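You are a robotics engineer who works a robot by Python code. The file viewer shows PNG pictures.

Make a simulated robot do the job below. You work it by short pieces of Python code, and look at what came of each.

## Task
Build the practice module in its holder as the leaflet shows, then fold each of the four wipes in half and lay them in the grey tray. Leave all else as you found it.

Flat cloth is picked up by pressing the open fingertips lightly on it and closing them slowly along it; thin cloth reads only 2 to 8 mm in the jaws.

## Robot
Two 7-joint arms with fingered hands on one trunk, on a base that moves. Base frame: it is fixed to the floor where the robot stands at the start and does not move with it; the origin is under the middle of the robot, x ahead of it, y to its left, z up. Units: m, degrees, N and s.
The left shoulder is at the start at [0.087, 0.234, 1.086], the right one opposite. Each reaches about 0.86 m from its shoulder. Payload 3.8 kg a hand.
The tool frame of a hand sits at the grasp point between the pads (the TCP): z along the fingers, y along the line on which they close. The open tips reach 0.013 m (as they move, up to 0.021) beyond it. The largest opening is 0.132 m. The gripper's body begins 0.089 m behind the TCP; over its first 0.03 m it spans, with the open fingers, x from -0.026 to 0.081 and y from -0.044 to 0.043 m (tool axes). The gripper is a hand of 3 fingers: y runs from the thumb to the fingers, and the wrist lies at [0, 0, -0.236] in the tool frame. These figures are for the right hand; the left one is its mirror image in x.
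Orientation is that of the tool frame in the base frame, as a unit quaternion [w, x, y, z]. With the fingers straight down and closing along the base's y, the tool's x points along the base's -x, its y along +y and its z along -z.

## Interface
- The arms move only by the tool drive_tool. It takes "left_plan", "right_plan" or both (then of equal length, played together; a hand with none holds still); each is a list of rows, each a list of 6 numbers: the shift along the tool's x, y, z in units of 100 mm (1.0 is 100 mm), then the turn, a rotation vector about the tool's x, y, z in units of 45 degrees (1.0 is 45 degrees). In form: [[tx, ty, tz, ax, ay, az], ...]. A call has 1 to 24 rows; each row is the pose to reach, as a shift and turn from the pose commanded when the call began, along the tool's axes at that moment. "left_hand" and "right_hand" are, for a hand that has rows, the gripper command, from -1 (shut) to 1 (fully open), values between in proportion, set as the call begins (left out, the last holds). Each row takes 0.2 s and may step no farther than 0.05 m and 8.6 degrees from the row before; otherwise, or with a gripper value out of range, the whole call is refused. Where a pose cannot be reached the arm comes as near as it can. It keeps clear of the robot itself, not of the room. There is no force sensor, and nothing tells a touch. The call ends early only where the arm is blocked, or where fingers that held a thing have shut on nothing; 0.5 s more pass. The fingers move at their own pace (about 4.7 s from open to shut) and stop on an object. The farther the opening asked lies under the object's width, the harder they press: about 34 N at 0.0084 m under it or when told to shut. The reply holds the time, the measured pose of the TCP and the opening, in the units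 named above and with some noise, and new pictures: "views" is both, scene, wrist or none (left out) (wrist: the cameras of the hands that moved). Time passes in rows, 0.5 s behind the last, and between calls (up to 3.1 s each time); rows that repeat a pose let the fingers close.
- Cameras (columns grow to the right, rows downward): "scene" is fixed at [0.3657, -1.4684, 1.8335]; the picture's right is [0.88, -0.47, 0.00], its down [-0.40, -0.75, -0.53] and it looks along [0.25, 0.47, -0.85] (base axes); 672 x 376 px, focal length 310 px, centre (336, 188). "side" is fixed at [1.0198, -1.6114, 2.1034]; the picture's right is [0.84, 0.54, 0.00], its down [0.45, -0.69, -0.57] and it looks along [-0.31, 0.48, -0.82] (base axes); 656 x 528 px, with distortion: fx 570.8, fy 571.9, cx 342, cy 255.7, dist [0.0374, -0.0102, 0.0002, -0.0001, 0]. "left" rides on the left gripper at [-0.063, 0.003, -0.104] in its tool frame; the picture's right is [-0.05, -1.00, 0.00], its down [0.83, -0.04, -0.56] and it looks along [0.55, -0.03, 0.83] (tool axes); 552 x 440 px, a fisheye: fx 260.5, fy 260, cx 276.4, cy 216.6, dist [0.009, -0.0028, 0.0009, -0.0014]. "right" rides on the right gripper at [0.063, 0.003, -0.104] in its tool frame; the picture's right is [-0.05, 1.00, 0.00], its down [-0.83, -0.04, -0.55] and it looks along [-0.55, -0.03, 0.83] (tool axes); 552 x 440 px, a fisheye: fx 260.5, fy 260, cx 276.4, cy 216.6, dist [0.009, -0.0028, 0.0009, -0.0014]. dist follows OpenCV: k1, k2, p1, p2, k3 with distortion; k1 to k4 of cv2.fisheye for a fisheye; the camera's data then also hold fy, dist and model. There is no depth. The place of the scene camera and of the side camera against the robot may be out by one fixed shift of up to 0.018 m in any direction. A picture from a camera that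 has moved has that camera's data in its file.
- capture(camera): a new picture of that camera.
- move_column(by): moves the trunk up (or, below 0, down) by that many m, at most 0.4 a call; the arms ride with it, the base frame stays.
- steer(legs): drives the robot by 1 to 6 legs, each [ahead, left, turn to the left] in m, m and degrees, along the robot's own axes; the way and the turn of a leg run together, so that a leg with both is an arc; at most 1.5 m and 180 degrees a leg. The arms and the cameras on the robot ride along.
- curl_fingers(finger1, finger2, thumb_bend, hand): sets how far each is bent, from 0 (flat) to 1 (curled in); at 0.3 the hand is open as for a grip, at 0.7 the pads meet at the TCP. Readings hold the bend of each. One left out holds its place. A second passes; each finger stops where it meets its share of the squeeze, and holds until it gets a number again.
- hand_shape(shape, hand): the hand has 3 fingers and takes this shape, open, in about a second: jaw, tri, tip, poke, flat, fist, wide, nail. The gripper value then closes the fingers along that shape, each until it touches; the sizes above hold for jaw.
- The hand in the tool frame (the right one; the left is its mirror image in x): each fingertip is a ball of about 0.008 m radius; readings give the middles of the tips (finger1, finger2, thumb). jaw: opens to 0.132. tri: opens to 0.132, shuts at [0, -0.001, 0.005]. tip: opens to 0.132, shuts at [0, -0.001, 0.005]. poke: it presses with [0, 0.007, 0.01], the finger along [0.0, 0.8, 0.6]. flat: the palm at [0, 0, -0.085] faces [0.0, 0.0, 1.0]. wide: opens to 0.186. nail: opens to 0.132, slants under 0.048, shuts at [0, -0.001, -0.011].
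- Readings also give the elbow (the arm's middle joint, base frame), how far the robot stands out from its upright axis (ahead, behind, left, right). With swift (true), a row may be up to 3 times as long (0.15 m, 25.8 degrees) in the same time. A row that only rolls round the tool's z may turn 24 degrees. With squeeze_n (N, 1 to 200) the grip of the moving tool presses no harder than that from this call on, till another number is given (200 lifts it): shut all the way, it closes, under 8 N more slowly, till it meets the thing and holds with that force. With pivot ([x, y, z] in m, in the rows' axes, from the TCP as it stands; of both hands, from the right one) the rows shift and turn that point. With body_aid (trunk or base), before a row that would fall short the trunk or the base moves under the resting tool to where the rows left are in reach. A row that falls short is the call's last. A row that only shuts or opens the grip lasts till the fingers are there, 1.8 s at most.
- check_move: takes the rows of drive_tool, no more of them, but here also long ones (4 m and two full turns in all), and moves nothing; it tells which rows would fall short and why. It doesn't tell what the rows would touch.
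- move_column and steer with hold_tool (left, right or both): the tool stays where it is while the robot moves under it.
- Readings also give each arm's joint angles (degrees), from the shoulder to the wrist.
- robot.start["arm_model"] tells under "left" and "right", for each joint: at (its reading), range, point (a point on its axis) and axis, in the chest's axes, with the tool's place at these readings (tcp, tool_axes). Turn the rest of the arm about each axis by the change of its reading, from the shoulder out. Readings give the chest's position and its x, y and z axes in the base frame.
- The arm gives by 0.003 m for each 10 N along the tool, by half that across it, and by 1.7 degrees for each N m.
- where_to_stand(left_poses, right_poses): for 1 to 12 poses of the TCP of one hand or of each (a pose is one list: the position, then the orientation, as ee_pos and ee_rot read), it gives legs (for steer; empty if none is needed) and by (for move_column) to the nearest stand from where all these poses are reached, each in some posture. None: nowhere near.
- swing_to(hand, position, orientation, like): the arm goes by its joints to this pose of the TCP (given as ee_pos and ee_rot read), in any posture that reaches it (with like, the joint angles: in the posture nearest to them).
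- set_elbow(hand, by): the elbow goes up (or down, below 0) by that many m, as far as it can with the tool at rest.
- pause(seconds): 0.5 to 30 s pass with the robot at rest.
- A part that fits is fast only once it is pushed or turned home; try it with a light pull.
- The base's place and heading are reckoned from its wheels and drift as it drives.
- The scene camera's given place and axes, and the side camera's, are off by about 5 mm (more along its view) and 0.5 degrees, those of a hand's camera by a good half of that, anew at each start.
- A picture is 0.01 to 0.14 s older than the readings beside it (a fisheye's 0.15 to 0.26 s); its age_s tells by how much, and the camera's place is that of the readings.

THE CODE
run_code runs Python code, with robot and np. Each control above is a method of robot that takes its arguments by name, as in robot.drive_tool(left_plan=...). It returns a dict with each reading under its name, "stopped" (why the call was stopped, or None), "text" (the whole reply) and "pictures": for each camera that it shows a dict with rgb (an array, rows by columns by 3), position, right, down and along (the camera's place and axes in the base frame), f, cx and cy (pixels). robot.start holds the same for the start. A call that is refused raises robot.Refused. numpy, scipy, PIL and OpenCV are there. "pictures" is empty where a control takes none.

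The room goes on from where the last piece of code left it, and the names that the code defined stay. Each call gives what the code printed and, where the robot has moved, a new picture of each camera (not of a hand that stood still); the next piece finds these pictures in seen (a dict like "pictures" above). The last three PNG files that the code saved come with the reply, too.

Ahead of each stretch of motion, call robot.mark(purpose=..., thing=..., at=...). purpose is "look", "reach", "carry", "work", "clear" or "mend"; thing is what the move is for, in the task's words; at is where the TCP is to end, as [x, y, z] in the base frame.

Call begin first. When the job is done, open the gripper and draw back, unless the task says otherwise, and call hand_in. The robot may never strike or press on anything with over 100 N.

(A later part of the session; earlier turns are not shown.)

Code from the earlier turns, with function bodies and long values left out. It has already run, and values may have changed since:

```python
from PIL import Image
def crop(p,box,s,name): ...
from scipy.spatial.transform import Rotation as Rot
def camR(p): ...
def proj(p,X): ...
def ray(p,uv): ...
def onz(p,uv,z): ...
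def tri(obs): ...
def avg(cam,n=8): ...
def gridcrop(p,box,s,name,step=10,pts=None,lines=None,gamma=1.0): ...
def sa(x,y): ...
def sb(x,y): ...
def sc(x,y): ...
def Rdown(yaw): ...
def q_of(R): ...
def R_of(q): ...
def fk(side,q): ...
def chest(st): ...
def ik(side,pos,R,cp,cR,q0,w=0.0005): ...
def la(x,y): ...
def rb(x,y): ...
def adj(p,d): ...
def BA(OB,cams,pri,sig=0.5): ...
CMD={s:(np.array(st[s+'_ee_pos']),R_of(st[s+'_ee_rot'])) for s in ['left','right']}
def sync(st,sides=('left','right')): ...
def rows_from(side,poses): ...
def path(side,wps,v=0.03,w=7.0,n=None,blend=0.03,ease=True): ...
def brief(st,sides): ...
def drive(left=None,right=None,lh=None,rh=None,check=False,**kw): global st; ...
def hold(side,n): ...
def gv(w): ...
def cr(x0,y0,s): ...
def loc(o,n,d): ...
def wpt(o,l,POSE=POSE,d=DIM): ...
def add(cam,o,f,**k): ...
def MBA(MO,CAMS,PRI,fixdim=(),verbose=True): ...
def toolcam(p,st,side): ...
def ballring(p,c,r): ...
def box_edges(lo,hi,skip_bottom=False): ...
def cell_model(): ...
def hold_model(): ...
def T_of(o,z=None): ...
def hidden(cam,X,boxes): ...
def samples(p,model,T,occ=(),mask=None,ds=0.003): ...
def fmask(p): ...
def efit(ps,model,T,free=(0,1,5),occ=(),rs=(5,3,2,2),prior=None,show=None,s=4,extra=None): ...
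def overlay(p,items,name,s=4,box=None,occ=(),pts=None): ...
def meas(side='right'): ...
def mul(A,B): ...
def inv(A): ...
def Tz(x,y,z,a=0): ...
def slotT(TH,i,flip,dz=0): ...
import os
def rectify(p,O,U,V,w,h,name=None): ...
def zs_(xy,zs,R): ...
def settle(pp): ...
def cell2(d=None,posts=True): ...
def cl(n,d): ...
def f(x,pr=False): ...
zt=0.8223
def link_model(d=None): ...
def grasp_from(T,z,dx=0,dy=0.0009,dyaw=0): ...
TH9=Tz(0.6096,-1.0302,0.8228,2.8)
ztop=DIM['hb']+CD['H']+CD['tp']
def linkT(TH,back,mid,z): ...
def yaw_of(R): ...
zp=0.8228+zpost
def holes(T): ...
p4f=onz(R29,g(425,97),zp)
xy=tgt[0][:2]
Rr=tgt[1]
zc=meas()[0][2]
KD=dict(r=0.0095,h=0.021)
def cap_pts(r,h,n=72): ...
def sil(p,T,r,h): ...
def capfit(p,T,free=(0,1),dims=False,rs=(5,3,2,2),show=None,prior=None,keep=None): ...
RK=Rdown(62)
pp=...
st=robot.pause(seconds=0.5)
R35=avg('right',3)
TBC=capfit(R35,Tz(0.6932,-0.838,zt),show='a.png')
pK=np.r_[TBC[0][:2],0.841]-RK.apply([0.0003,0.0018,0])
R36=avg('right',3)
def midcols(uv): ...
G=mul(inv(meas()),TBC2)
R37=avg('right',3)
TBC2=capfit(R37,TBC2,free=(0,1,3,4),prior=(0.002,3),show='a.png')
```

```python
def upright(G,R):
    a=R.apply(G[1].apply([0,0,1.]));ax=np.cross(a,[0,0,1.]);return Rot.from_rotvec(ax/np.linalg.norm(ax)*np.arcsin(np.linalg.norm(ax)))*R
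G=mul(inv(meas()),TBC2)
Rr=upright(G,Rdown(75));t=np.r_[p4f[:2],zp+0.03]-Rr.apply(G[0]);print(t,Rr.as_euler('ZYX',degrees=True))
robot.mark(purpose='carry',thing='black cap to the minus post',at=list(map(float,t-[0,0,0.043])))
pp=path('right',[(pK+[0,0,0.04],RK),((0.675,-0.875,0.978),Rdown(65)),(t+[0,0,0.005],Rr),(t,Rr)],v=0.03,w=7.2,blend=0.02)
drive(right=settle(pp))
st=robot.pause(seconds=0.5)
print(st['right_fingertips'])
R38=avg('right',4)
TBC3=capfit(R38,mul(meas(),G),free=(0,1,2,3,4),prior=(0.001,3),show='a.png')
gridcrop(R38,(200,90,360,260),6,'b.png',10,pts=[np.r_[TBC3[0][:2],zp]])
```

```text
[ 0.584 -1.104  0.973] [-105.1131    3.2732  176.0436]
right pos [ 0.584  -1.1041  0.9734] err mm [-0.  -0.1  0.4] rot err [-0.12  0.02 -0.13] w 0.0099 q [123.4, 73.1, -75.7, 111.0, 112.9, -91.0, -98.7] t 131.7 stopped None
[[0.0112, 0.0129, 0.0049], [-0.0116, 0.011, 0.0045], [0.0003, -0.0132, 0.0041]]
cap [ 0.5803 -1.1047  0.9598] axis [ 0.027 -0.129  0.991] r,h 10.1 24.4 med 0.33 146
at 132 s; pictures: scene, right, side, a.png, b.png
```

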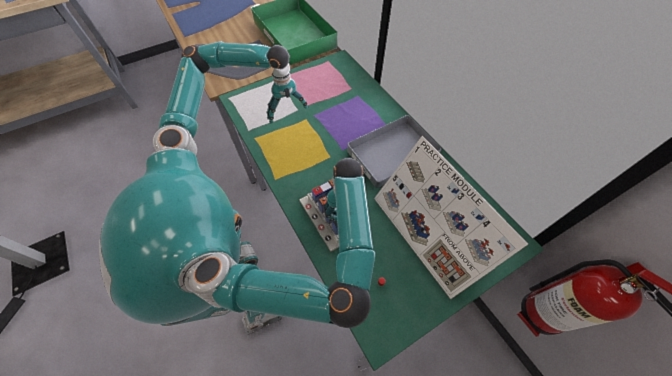

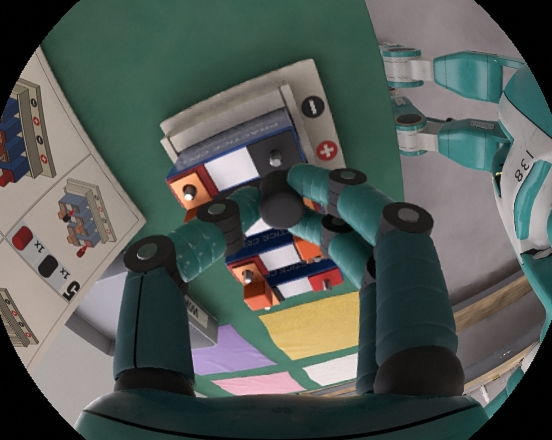

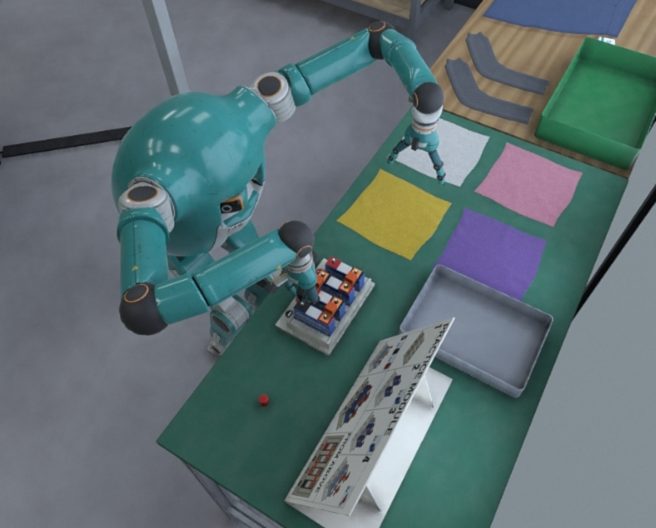

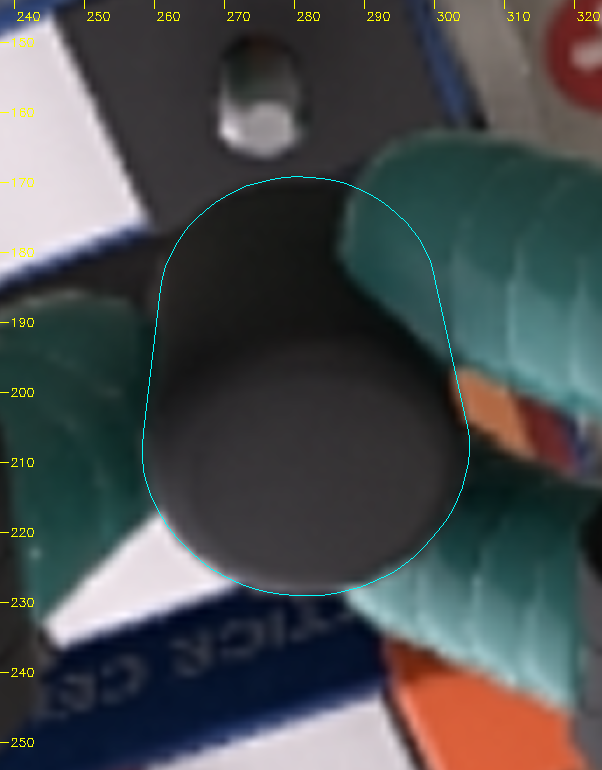

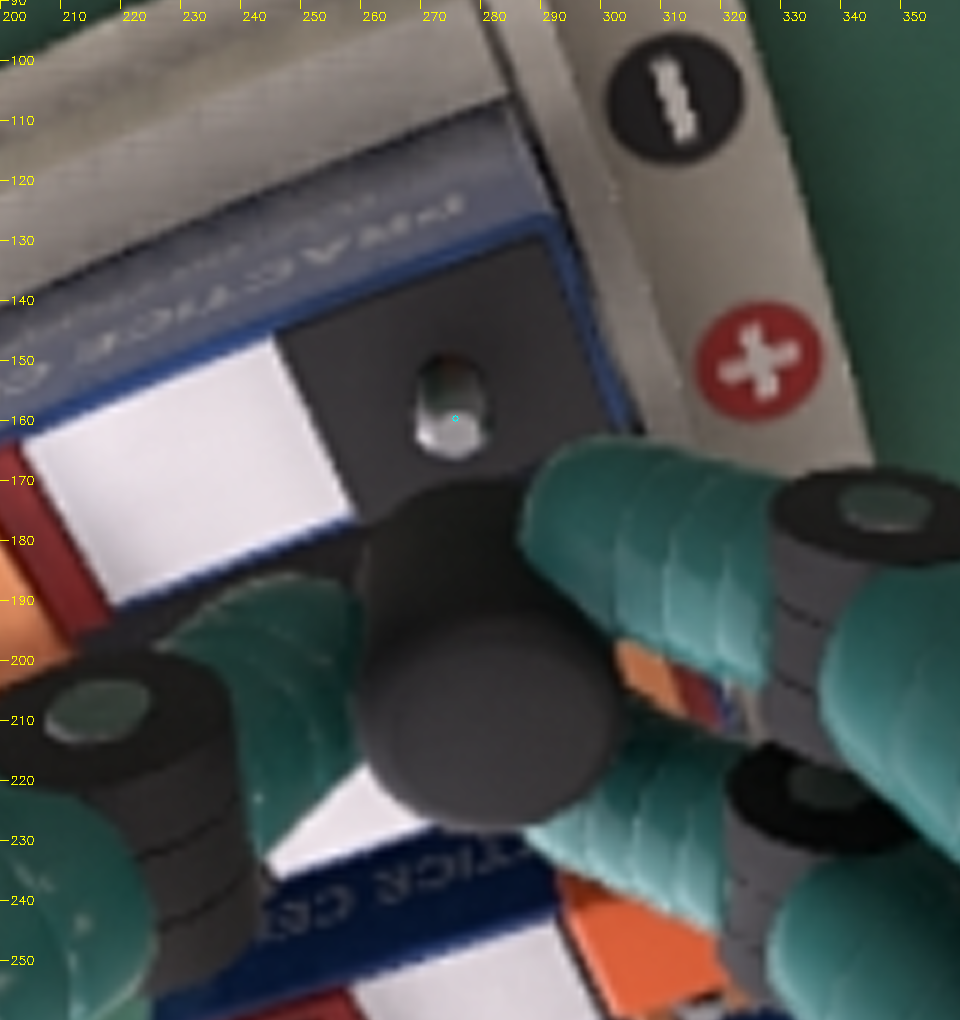

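```python
T_=mul(meas(),G);T_=(T_[0]+[0,0,0.0008],T_[1])
TBC3=capfit(R38,T_,free=(0,1,3,4),prior=(0.001,2),show='a.png')
T4=efit(R38,cell2(),slotT(TH9,4,True),occ=[(hold_model(),TH9)],free=(0,1,2,5))
print(T4[0]+T4[1].apply([0.0322,0,0.0904]))
g=cr(200,90,6)
for z in (zp,zp+0.001): print(onz(R38,g(449,434),z))
```

```text
cap [ 0.5816 -1.103   0.9557] axis [-0.013 -0.033  0.999] r,h 10.1 24.4 med 0.34 144
fit [ 0.6119 -1.1024  0.8339] ypr [-177.67    0.      0.  ] d mm [-1.2 -0.2 -0.5] n 95 med px 0.21
[ 0.5798 -1.1037  0.9243]
[ 0.5814 -1.1032  0.9247]
[ 0.5814 -1.1036  0.9257]
at 132 s; pictures: a.png
```

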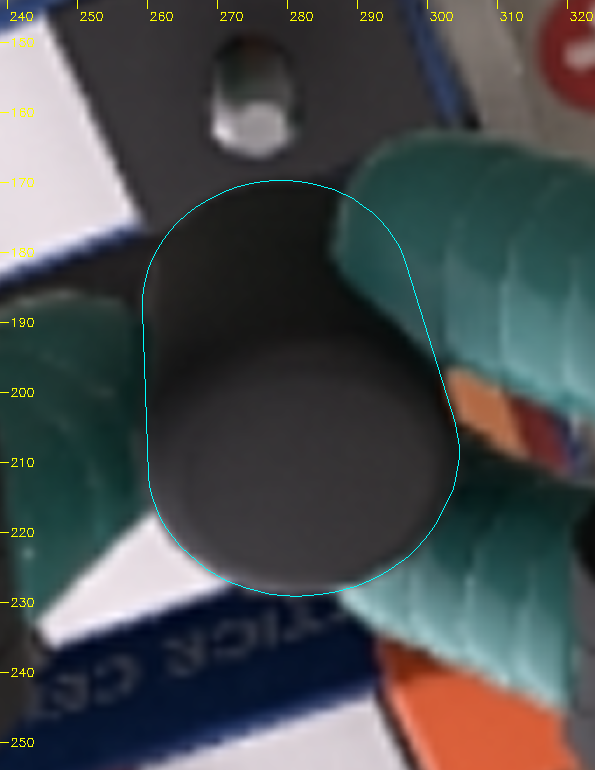

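```python
G=mul(inv(meas()),TBC3)
Rr=Rot.from_rotvec(np.radians([-0.9,0.35,0]))*meas()[1];print(Rr.apply(G[1].apply([0,0,1.])))
t=np.array([0.5812,-1.1033,0.8228+ztop])-Rr.apply(G[0]);xy=t[:2];z0=t[2];print(t)
drive(right=zs_(xy,z0+np.array([0.039,0.030,0.022,0.017,0.014,0.011,0.0085]),Rr))
e=meas()[0][2]-CMD['right'][0][2]
R39=avg('right',2)
if e<0.002:
    drive(right=zs_(xy,z0+np.array([0.006,0.003,0,-0.002,-0.004]),Rr))
    print('above seat mm',(meas()[0][2]-z0)*1000)
R40=avg('right',3);gridcrop(R40,(200,90,360,260),5,'b.png',10)
capfit(R40,mul(meas(),G),free=(0,1,3,4),prior=(0.001,2),show='a.png')
```

```text
[-0.0069 -0.017   0.9998]
[ 0.584  -1.1039  0.9293]
right pos [ 0.5837 -1.1042  0.9375] err mm [-0.3 -0.3 -0.3] rot err [0.05 0.01 0.03] w 0.0099 q [119.8, 72.2, -76.9, 112.6, 109.3, -88.4, -97.8] t 133.9 stopped None
right pos [ 0.584  -1.1036  0.9282] err mm [0.  0.3 2.9] rot err [ 0.12 -0.08  0.03] w 0.0101 q [118.7, 72.0, -77.2, 113.1, 108.2, -87.4, -97.6] t 135.0 stopped None
above seat mm -1.1431446451928284
cap [ 0.5822 -1.1017  0.9108] axis [ 0.007 -0.069  0.998] r,h 10.1 24.4 med 0.5 119
at 135 s; pictures: scene, right, side, b.png, a.png
```

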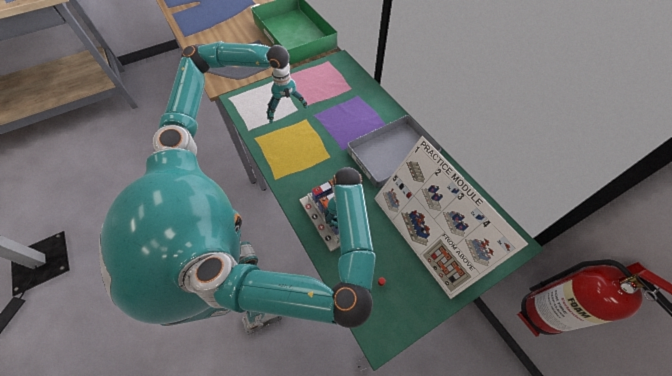

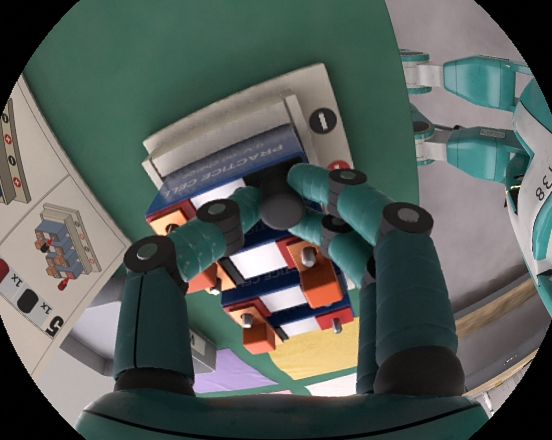

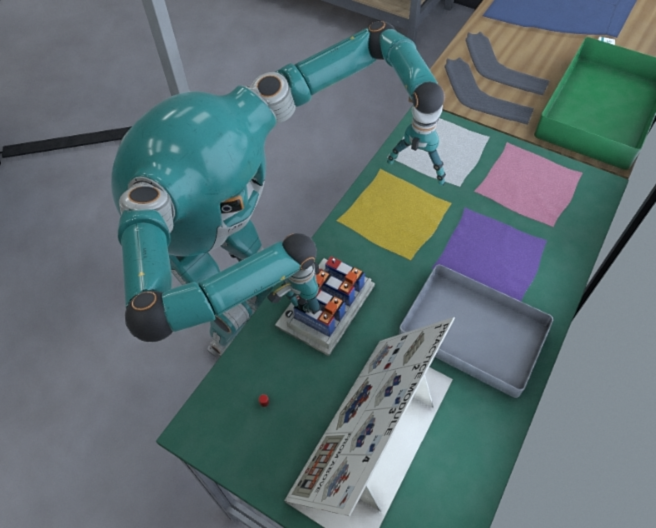

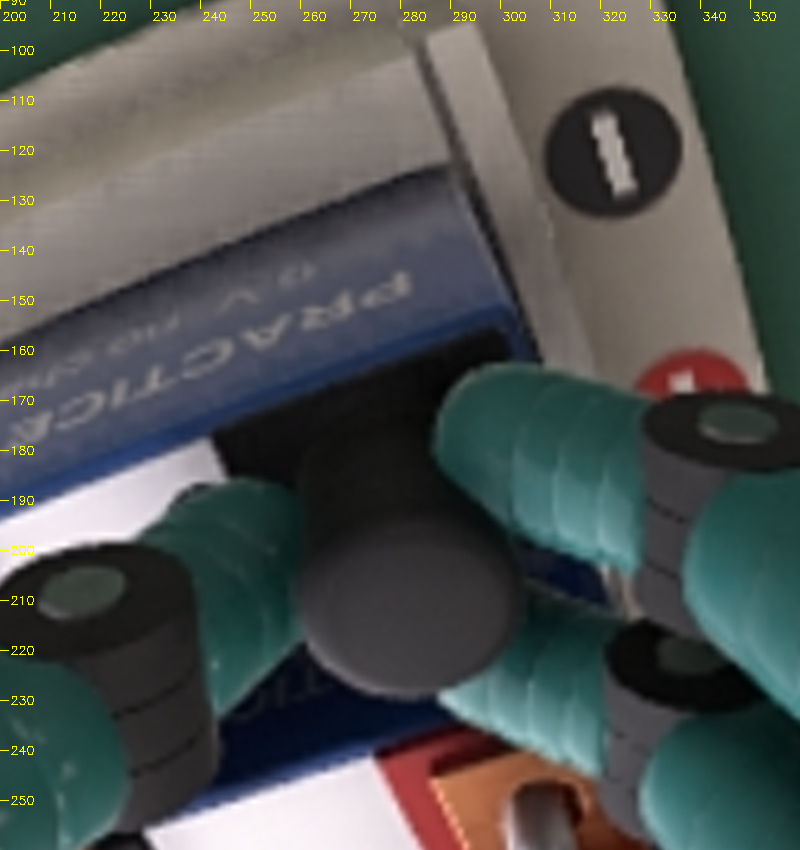

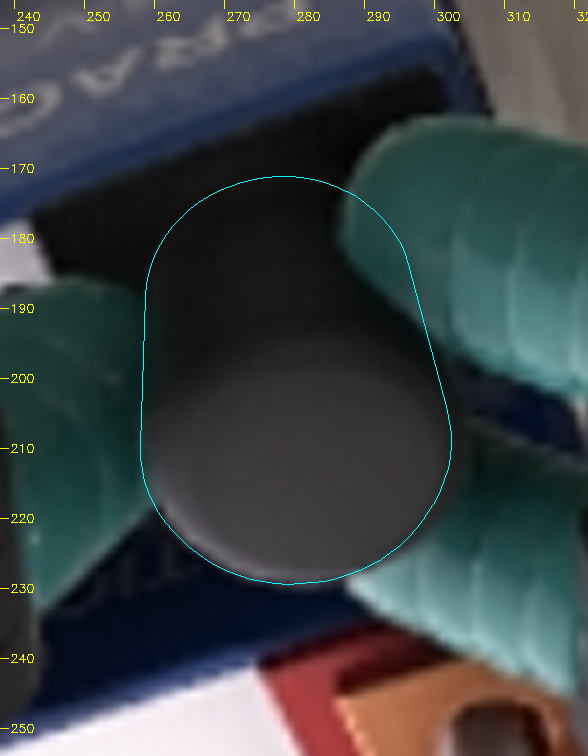

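```python
robot.mark(purpose='work',thing='black cap, press home and light pull',at=[0.584,-1.104,0.928])
zc=meas()[0][2]
drive(right=zs_(xy,(zc-0.004,zc-0.006,zc-0.0075),Rr),rh=-1,squeeze_n=20)
z2=meas()[0][2];R41=avg('right',2)
drive(right=zs_(xy,(z2-0.003,z2+0.001,z2+0.003,z2+0.0035),Rr))
st=robot.pause(seconds=0.5);brief(st,['right'])
R42=avg('right',3)
for p in (R41,R42):
    a=efit(p,cell2(),T4,occ=[(hold_model(),TH9)],free=(0,1,2,5));b=efit(p,hold_model(),TH9,occ=[(cell2(),slotT(TH9,i,False)) for i in (1,2,3,4)],free=(0,1,2,5),prior=(0.003,1));print((a[0]-b[0])*1000)
gridcrop(R41,(170,100,360,260),3.4,'a.png',10);gridcrop(R42,(170,100,360,260),3.4,'b.png',10)
Image.fromarray(np.hstack([np.array(Image.open('a.png')),np.array(Image.open('b.png'))])).save('a.png');os.remove('b.png')
```

```text
right pos [ 0.584  -1.1036  0.9269] err mm [0.  0.3 6.2] rot err [ 0.09 -0.24 -0.04] w 0.0113 q [118.5, 72.0, -77.1, 113.2, 107.9, -87.2, -97.5] t 135.9 stopped None
right pos [ 0.5837 -1.1036  0.93  ] err mm [-0.3  0.3 -0.4] rot err [0.05 0.01 0.03] w 0.0111 q [120.8, 72.3, -78.9, 113.0, 109.2, -86.9, -97.8] t 136.9 stopped None
right pos [ 0.5838 -1.1037  0.9303] err mm [-0.2  0.2 -0.1] rot err [0.05 0.01 0.03] w 0.0111 q [120.8, 72.3, -78.9, 113.0, 109.2, -86.9, -97.8] t 137.4 stopped None
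fit [ 0.6122 -1.1025  0.8338] ypr [-177.72    0.      0.  ] d mm [ 0.3 -0.1 -0. ] n 65 med px 0.11
fit [ 0.6094 -1.0305  0.8231] ypr [2.79 0.   0.  ] d mm [-0.2 -0.3  0.3] n 226 med px 0.23
[  2.7742 -71.9548  10.7963]
fit [ 0.6123 -1.1023  0.8339] ypr [-177.7    0.     0. ] d mm [0.3 0.1 0. ] n 66 med px 0.13
fit [ 0.6094 -1.0304  0.8232] ypr [2.86 0.   0.  ] d mm [-0.2 -0.2  0.4] n 222 med px 0.24
[  2.9057 -71.8872  10.6801]
at 137 s; pictures: scene, side, a.png
```

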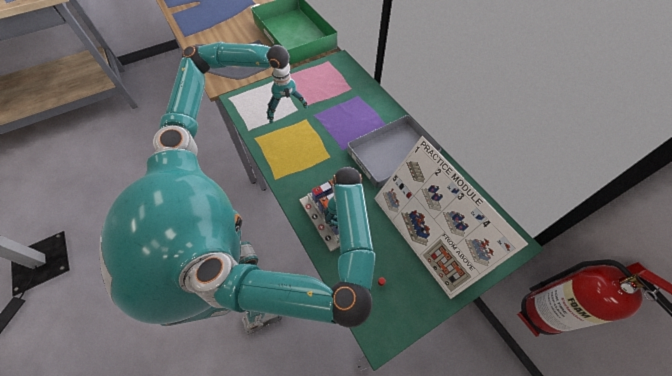

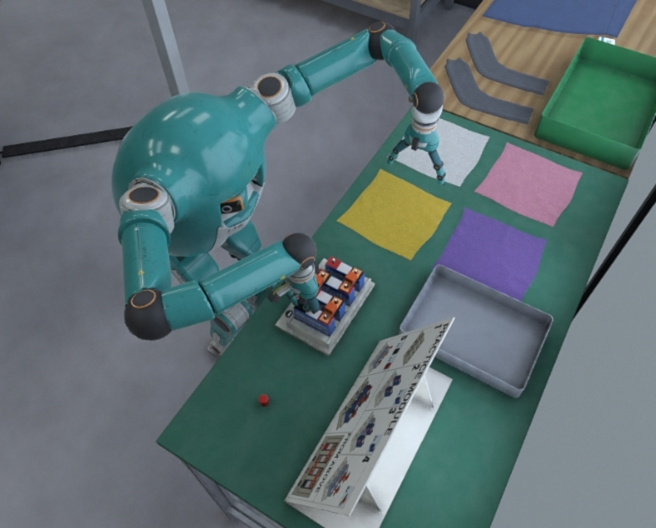

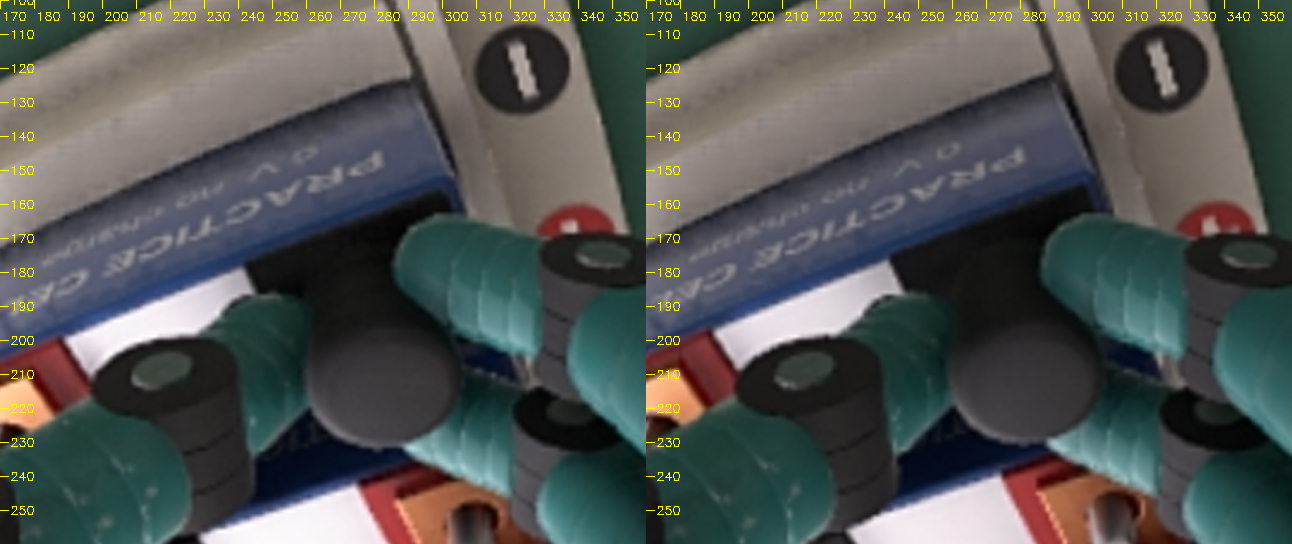

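```python
drive(right=zs_(xy,(z2+0.006,z2+0.002,z2-0.003,z2-0.007,z2-0.010,z2-0.0115),Rr),rh=-1,squeeze_n=32)
z3=meas()[0][2];R43=avg('right',2)
drive(right=zs_(xy,(z3-0.004,z3+0.001,z3+0.003,z3+0.0035),Rr),rh=-1,squeeze_n=15)
st=robot.pause(seconds=0.5);brief(st,['right'])
R44=avg('right',3)
for p in (R43,R44):
    a=efit(p,cell2(),T4,occ=[(hold_model(),TH9)],free=(0,1,2,5))
gridcrop(R43,(170,100,360,260),3.4,'a.png',10);gridcrop(R44,(170,100,360,260),3.4,'b.png',10)
Image.fromarray(np.hstack([np.array(Image.open('a.png')),np.array(Image.open('b.png'))])).save('a.png');os.remove('b.png')
```

```text
right pos [ 0.5845 -1.1035  0.9258] err mm [ 0.5  0.4 10.4] rot err [ 0.32 -0.36 -0.05] w 0.0122 q [119.9, 72.3, -78.7, 113.3, 108.2, -86.3, -97.8] t 138.8 stopped None
right pos [ 0.5842 -1.1038  0.929 ] err mm [ 0.2  0.1 -0.3] rot err [-0.02  0.1   0.04] w 0.0109 q [120.1, 72.2, -78.3, 113.0, 108.9, -87.2, -97.8] t 139.9 stopped None
right pos [ 0.5844 -1.1039  0.9291] err mm [ 0.4  0.  -0.2] rot err [-0.02  0.1   0.04] w 0.0109 q [120.2, 72.2, -78.3, 113.0, 108.9, -87.2, -97.8] t 140.4 stopped None
fit [ 0.6125 -1.1022  0.8337] ypr [-177.68    0.      0.  ] d mm [ 0.6  0.1 -0.2] n 63 med px 0.11
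fit [ 0.6122 -1.1023  0.834 ] ypr [-177.71    0.      0.  ] d mm [0.3 0.1 0.1] n 64 med px 0.15
at 140 s; pictures: scene, side, a.png
```

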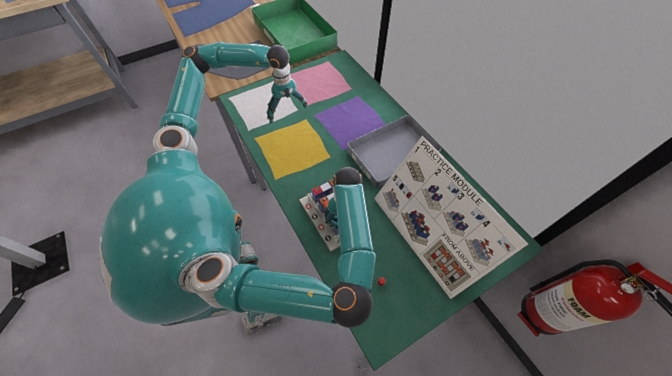

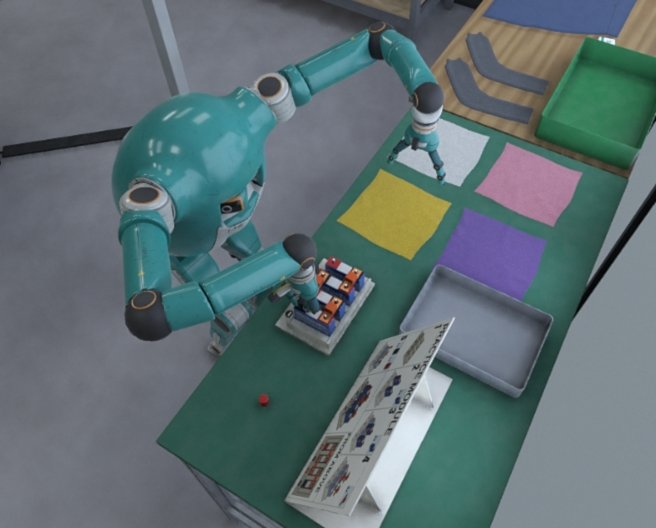

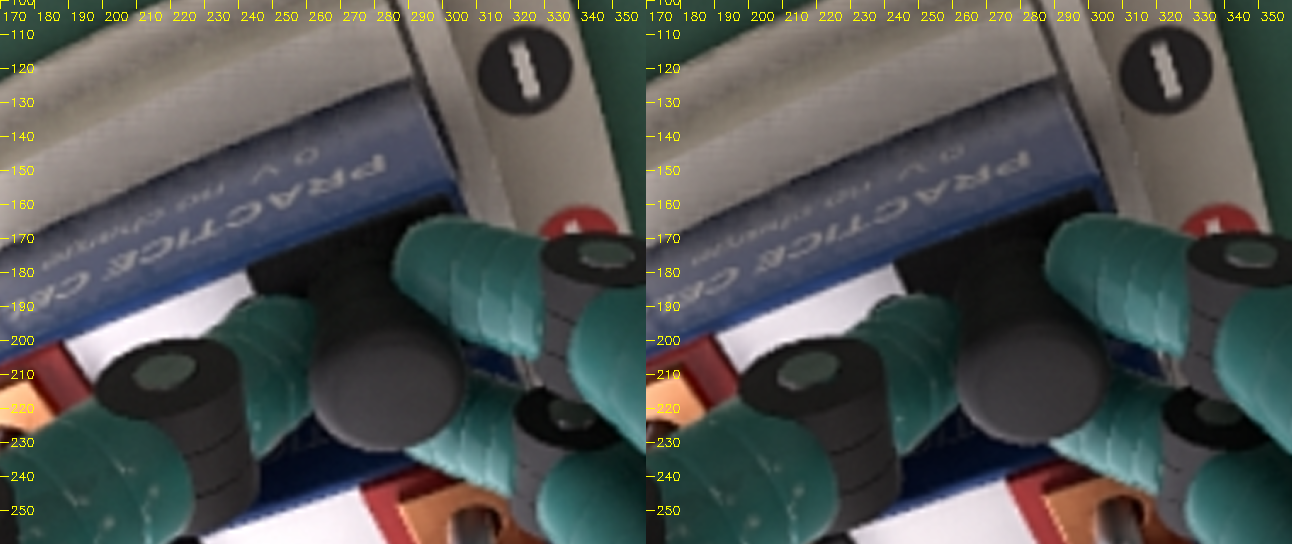

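```python
drive(right=zs_(xy,(z3+0.0055,z3+0.0065,z3+0.0065),Rr))
st=robot.pause(seconds=0.5);brief(st,['right'])
R45=avg('right',3)
a=efit(R45,cell2(),T4,occ=[(hold_model(),TH9)],free=(0,1,2,5))
gridcrop(R44,(170,100,360,260),3.4,'a.png',10);gridcrop(R45,(170,100,360,260),3.4,'b.png',10)
Image.fromarray(np.hstack([np.array(Image.open('a.png')),np.array(Image.open('b.png'))])).save('a.png');os.remove('b.png')
```

```text
right pos [ 0.5843 -1.1039  0.9323] err mm [0.3 0.  0. ] rot err [0.14 0.08 0.03] w 0.0109 q [120.4, 72.3, -78.1, 112.8, 109.2, -87.5, -97.8] t 141.2 stopped None
right pos [ 0.5843 -1.1039  0.9322] err mm [ 0.3  0.  -0.1] rot err [ 0.04  0.01 -0.03] w 0.0109 q [120.4, 72.3, -78.1, 112.8, 109.2, -87.5, -97.8] t 141.7 stopped None
fit [ 0.6122 -1.1025  0.8345] ypr [-177.55    0.      0.  ] d mm [ 0.3 -0.1  0.6] n 68 med px 0.21
at 142 s; pictures: scene, right, side, a.png
```

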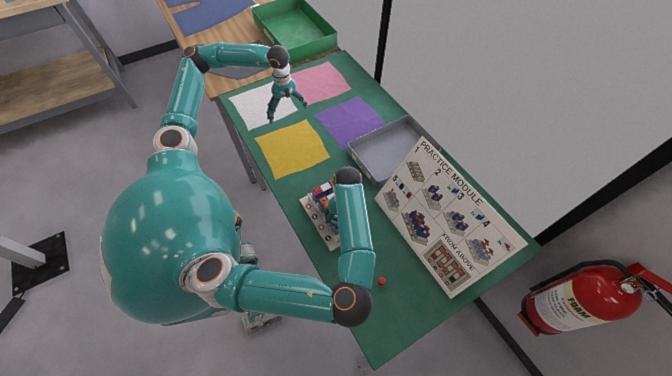

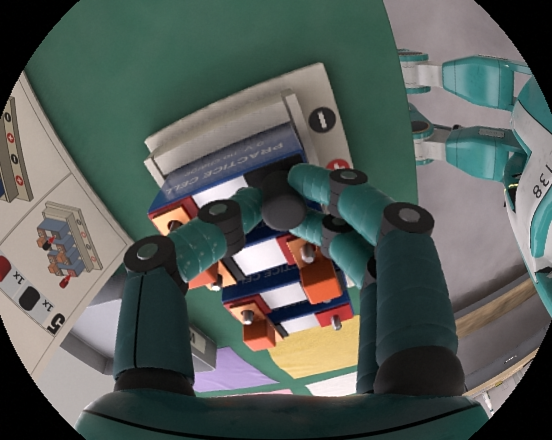

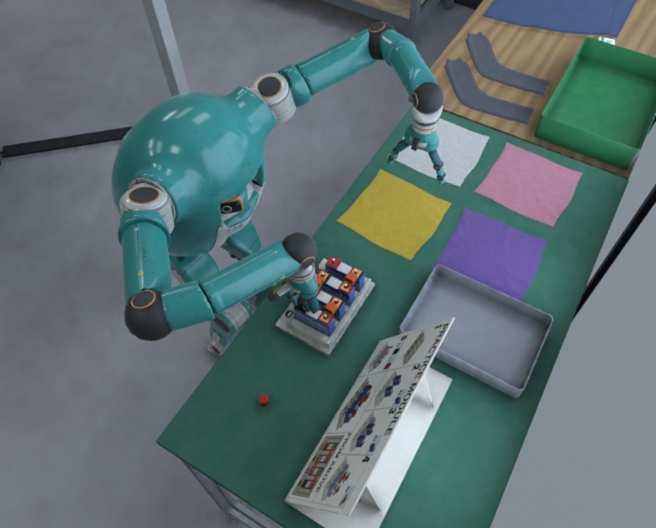

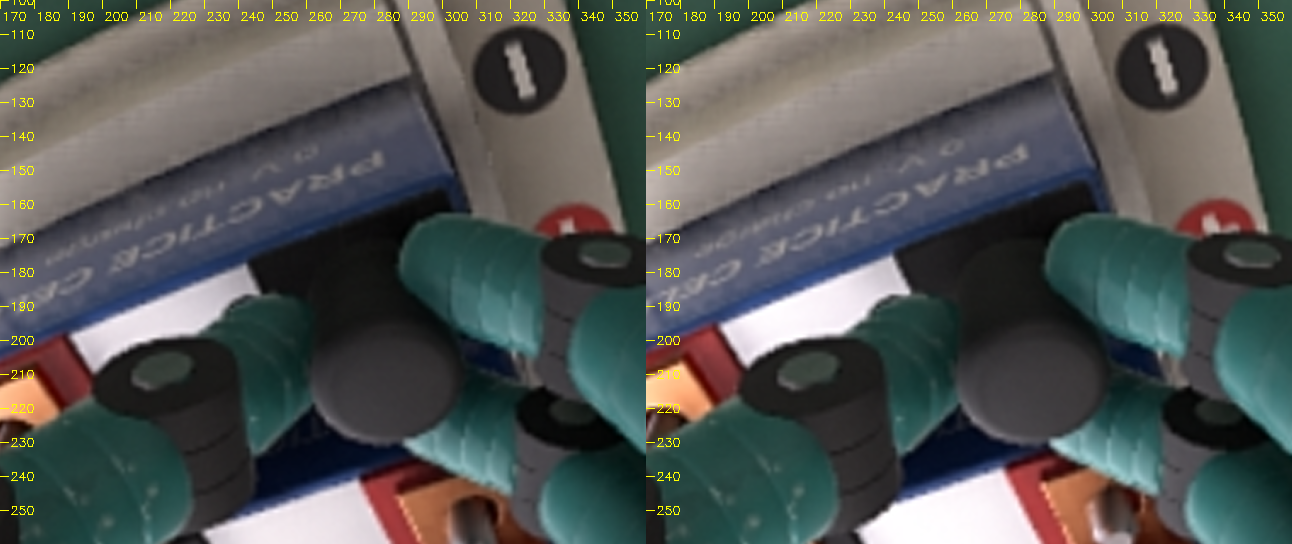

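```python
drive(right=zs_(xy,(0.930,0.927,0.925,0.9245),Rr))
robot.mark(purpose='clear',thing='black cap',at=[0.584,-1.104,0.97])
drive(right=zs_(xy,(0.927,0.9275,0.928),Rr),rh=gv(0.036))
robot.mark(purpose='reach',thing='red cap',at=[0.623,-1.318,0.841])
RK=Rdown(75);pK=np.array([0.6213,-1.318,0.878])-RK.apply([0,0.0018,0])
pp=path('right',[((xy[0],xy[1],0.972),Rr),((0.60,-1.2,0.962),RK),(pK+[0,0,0.025],RK),(pK,RK)],v=0.03,blend=0.018)
drive(right=settle(pp))
st=robot.pause(seconds=0.5)
R46=avg('right',3)
TRC=capfit(R46,Tz(0.6213,-1.318,zt),show='a.png')
D1=avg('side',4);gridcrop(D1,(270,245,390,360),7,'b.png',20)
```

```text
right pos [ 0.5845 -1.1042  0.9274] err mm [ 0.5 -0.3  2.9] rot err [ 0.12 -0.08  0.03] w 0.0111 q [119.8, 72.2, -78.2, 113.1, 108.5, -87.0, -97.8] t 142.6 stopped None
right pos [ 0.5837 -1.1039  0.9279] err mm [-0.3  0.  -0.1] rot err [-0.02  0.1   0.04] w 0.0361 q [119.8, 72.2, -78.1, 113.1, 108.7, -87.2, -97.7] t 143.7 stopped None
right pos [ 0.6229 -1.3189  0.8778] err mm [-0.1 -0.4 -0.2] rot err [-0.05  0.25 -0.21] w 0.0349 q [108.6, 93.4, -82.8, 103.4, 101.4, -82.2, -131.2] t 146.6 stopped None
cap [ 0.6208 -1.3173  0.8223] axis [0. 0. 1.] r,h 10.1 24.4 med 0.25 128
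at 147 s; pictures: scene, right, side, a.png, b.png
```

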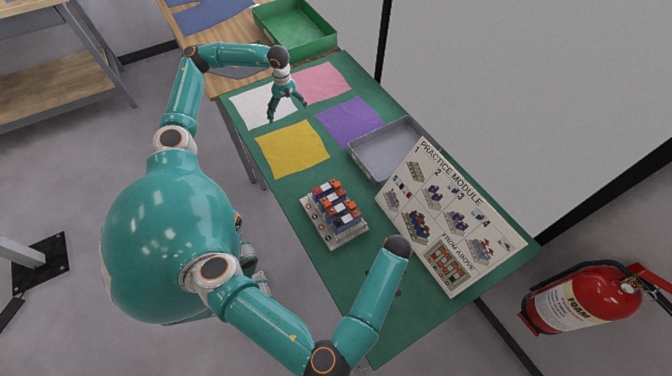

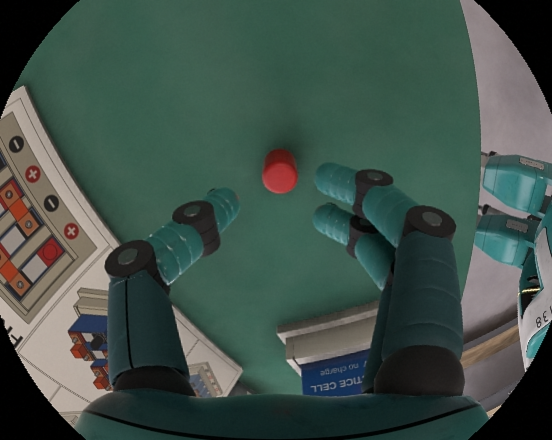

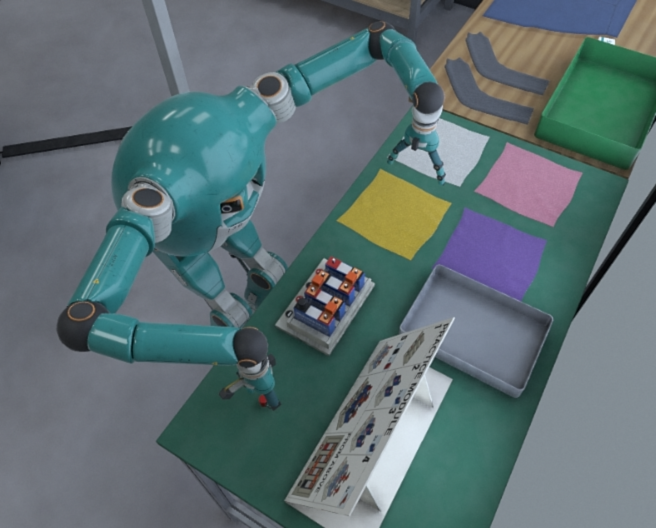

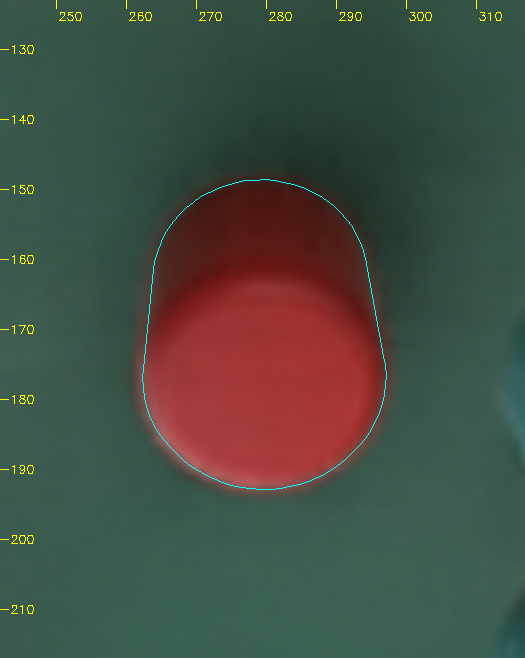

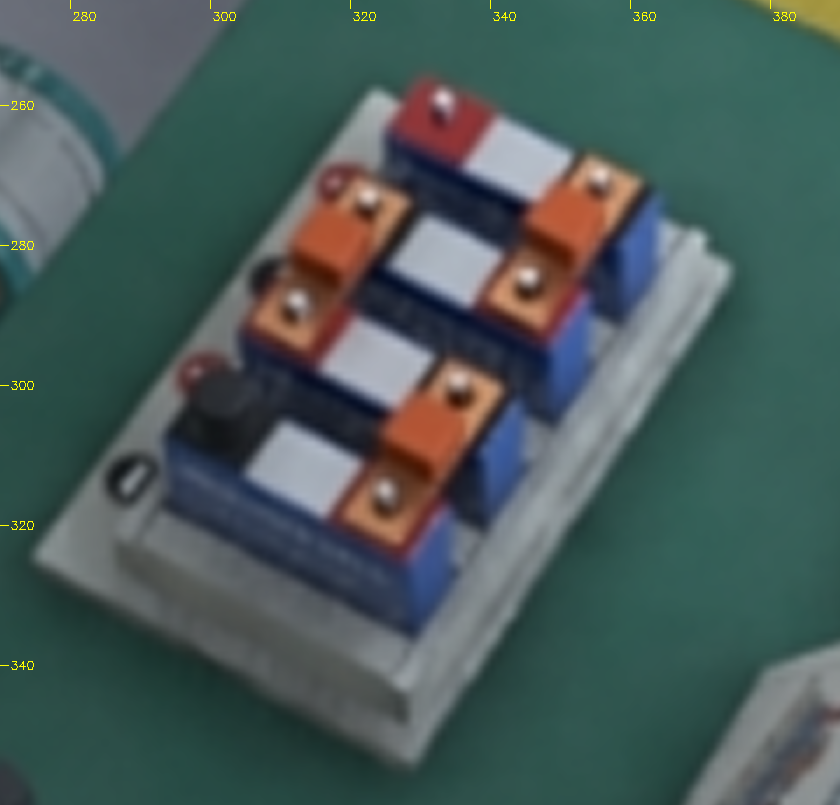

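```python
pK=np.r_[TRC[0][:2],0.8418]-RK.apply([0.0003,0.0018,0])
drive(right=path('right',[(pK,RK)],v=0.018),rh=gv(0.029))
drive(right=hold('right',1),rh=-1,squeeze_n=10)
print(st['right_fingertips'])
R47=avg('right',3)
TRC2=capfit(R47,TRC,free=(0,1,3,4),prior=(0.002,1.5))
assert 0.008<st['right_gripper_width']<0.024
G=mul(inv(meas()),TRC2);print(G[0])
Rr=upright(G,Rdown(100));t=np.r_[0.5742,-0.9598,zp+0.03]-Rr.apply(G[0]);print(t,Rr.as_euler('ZYX',degrees=True))
robot.mark(purpose='carry',thing='red cap to the plus post',at=list(map(float,t-[0,0,0.043])))
pp=path('right',[(pK+[0,0,0.04],RK),((0.60,-1.19,0.982),Rdown(82)),(t+[0,0,0.006],Rr),(t,Rr)],v=0.03,w=7.2,blend=0.02)
drive(right=settle(pp))
st=robot.pause(seconds=0.5)
print(st['right_fingertips'])
R48=avg('right',4)
TRC3=capfit(R48,mul(meas(),G),free=(0,1,3,4),prior=(0.001,2),show='a.png')
gridcrop(R48,(220,110,340,250),7,'b.png',10,pts=[np.r_[TRC3[0][:2],zp]])
```

```text
right pos [ 0.6223 -1.3179  0.8417] err mm [-0.3 -0.4 -0.1] rot err [ 0.04  0.32 -0.21] w 0.0296 q [104.6, 92.1, -83.8, 103.9, 99.0, -77.6, -130.3] t 148.4 stopped None
right pos [ 0.6225 -1.3179  0.8418] err mm [-0.1 -0.4  0. ] rot err [-0.05  0.25 -0.27] w 0.0137 q [104.6, 92.1, -83.8, 103.9, 99.0, -77.6, -130.3] t 149.9 stopped None
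[[0.0113, 0.0152, 0.0051], [-0.0121, 0.0142, 0.0047], [0.0, -0.0153, 0.0043]]
cap [ 0.6209 -1.3179  0.8223] axis [-0.014  0.05   0.999] r,h 10.1 24.4 med 0.17 154
[0.0004 0.0015 0.0195]
[ 0.5763 -0.9598  0.9742] [-80.0372   2.4309 178.245 ]
right pos [ 0.5765 -0.9603  0.9743] err mm [ 0.2 -0.5  0.1] rot err [ 0.09 -0.09  0.14] w 0.0134 q [128.3, 48.7, -75.4, 101.6, 110.3, -91.0, -108.3] t 153.7 stopped None
[[0.012, 0.0143, 0.0049], [-0.012, 0.0131, 0.0052], [0.0, -0.0153, 0.0043]]
cap [ 0.574  -0.9605  0.9549] axis [ 0.006 -0.03   1.   ] r,h 10.1 24.4 med 0.24 157
at 154 s; pictures: scene, right, side, a.png, b.png
```

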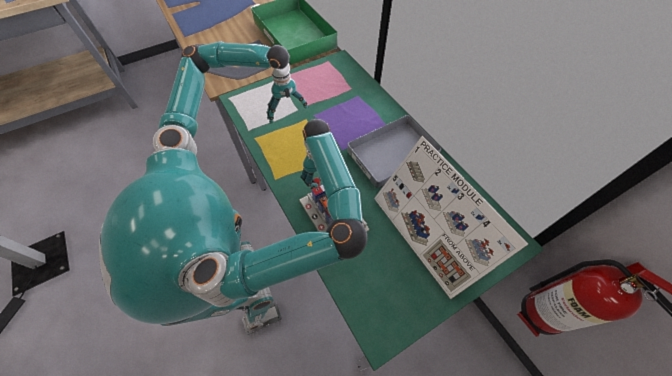

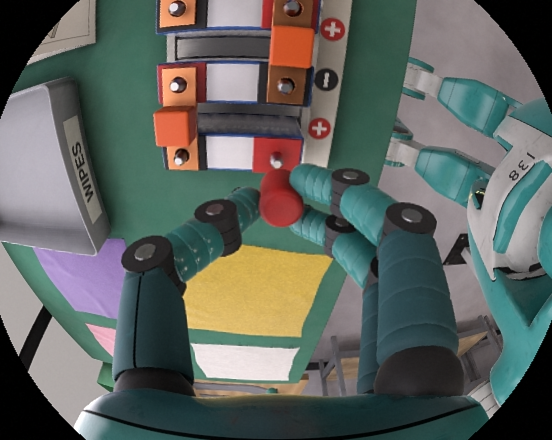

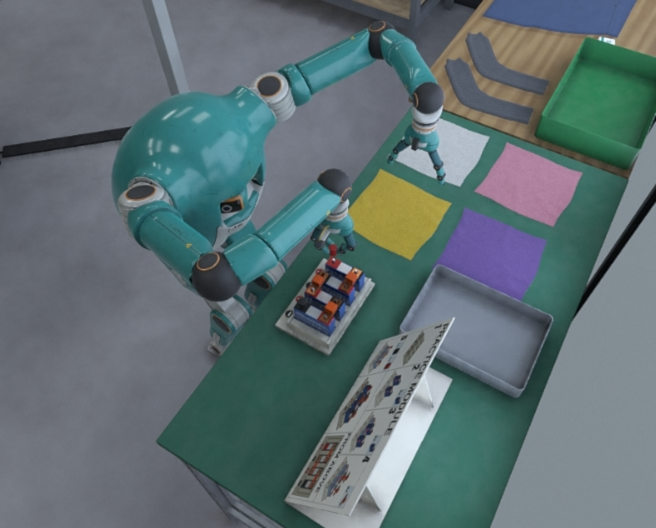

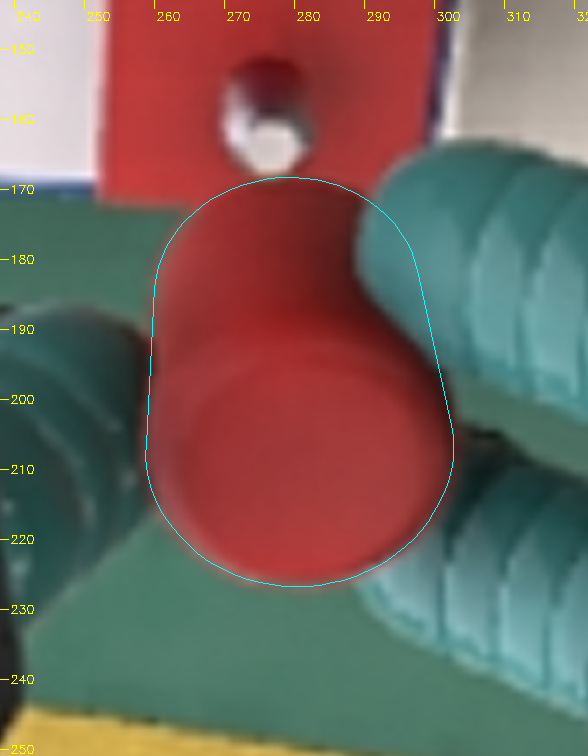

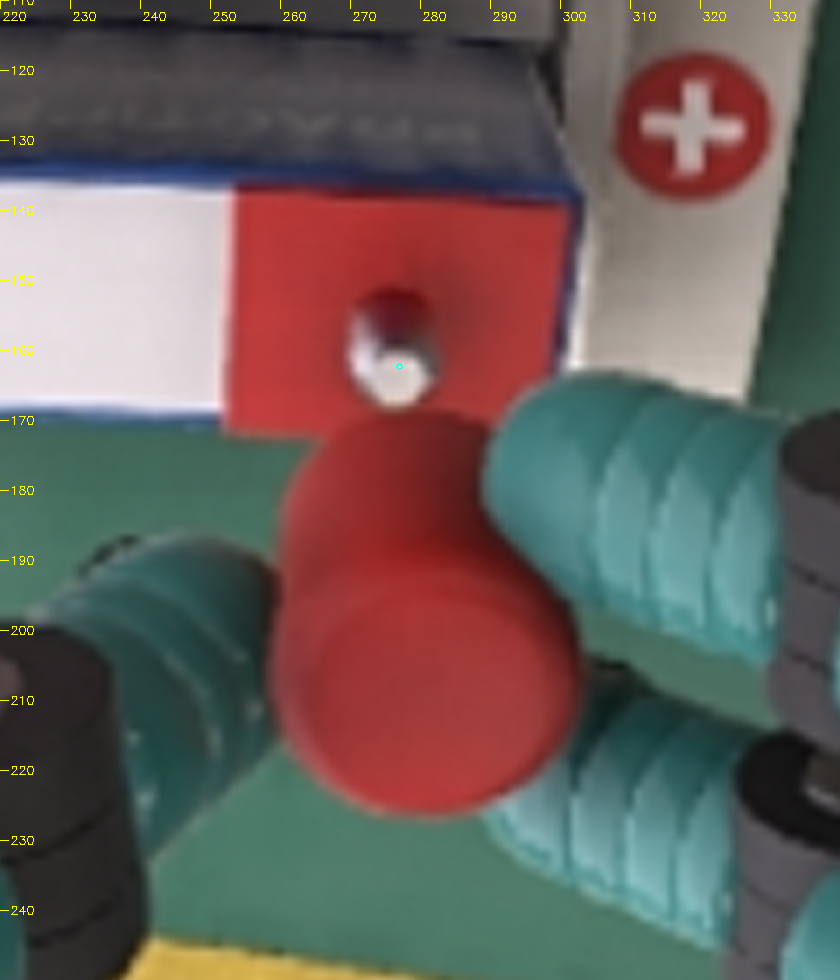

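```python
g=cr(220,110,7);p1f=onz(R48,g(395,378),zp);print(p1f)
G=mul(inv(meas()),TRC3)
Rr=Rot.from_rotvec(np.radians([-0.9,0,0]))*meas()[1]
t=np.r_[p1f[:2],0.8228+ztop]-Rr.apply(G[0]);xy=t[:2];z0=t[2];print(t)
drive(right=zs_(xy,z0+np.array([0.039,0.030,0.022,0.017,0.014,0.011,0.0085]),Rr))
e=meas()[0][2]-CMD['right'][0][2]
if e<0.002:
    drive(right=zs_(xy,z0+np.array([0.006,0.003,0,-0.003,-0.005,-0.0065]),Rr),rh=-1,squeeze_n=16)
    print('above seat mm',(meas()[0][2]-z0)*1000)
R49=avg('right',3);gridcrop(R49,(170,90,360,260),4,'b.png',10)
```

```text
[ 0.5743 -0.9593  0.9247]
[ 0.5765 -0.9589  0.9314]
right pos [ 0.5765 -0.9593  0.9393] err mm [-0.  -0.4 -0.6] rot err [-0.07 -0.08 -0.15] w 0.0134 q [125.3, 47.5, -77.0, 103.2, 106.7, -88.9, -107.0] t 155.9 stopped None
right pos [ 0.5762 -0.9586  0.9294] err mm [-0.3  0.3  4.5] rot err [ 0.02 -0.16 -0.15] w 0.0128 q [124.2, 47.3, -77.3, 103.8, 105.4, -88.0, -106.6] t 157.4 stopped None
above seat mm -1.9531974169776367
at 157 s; pictures: scene, right, side, b.png
```

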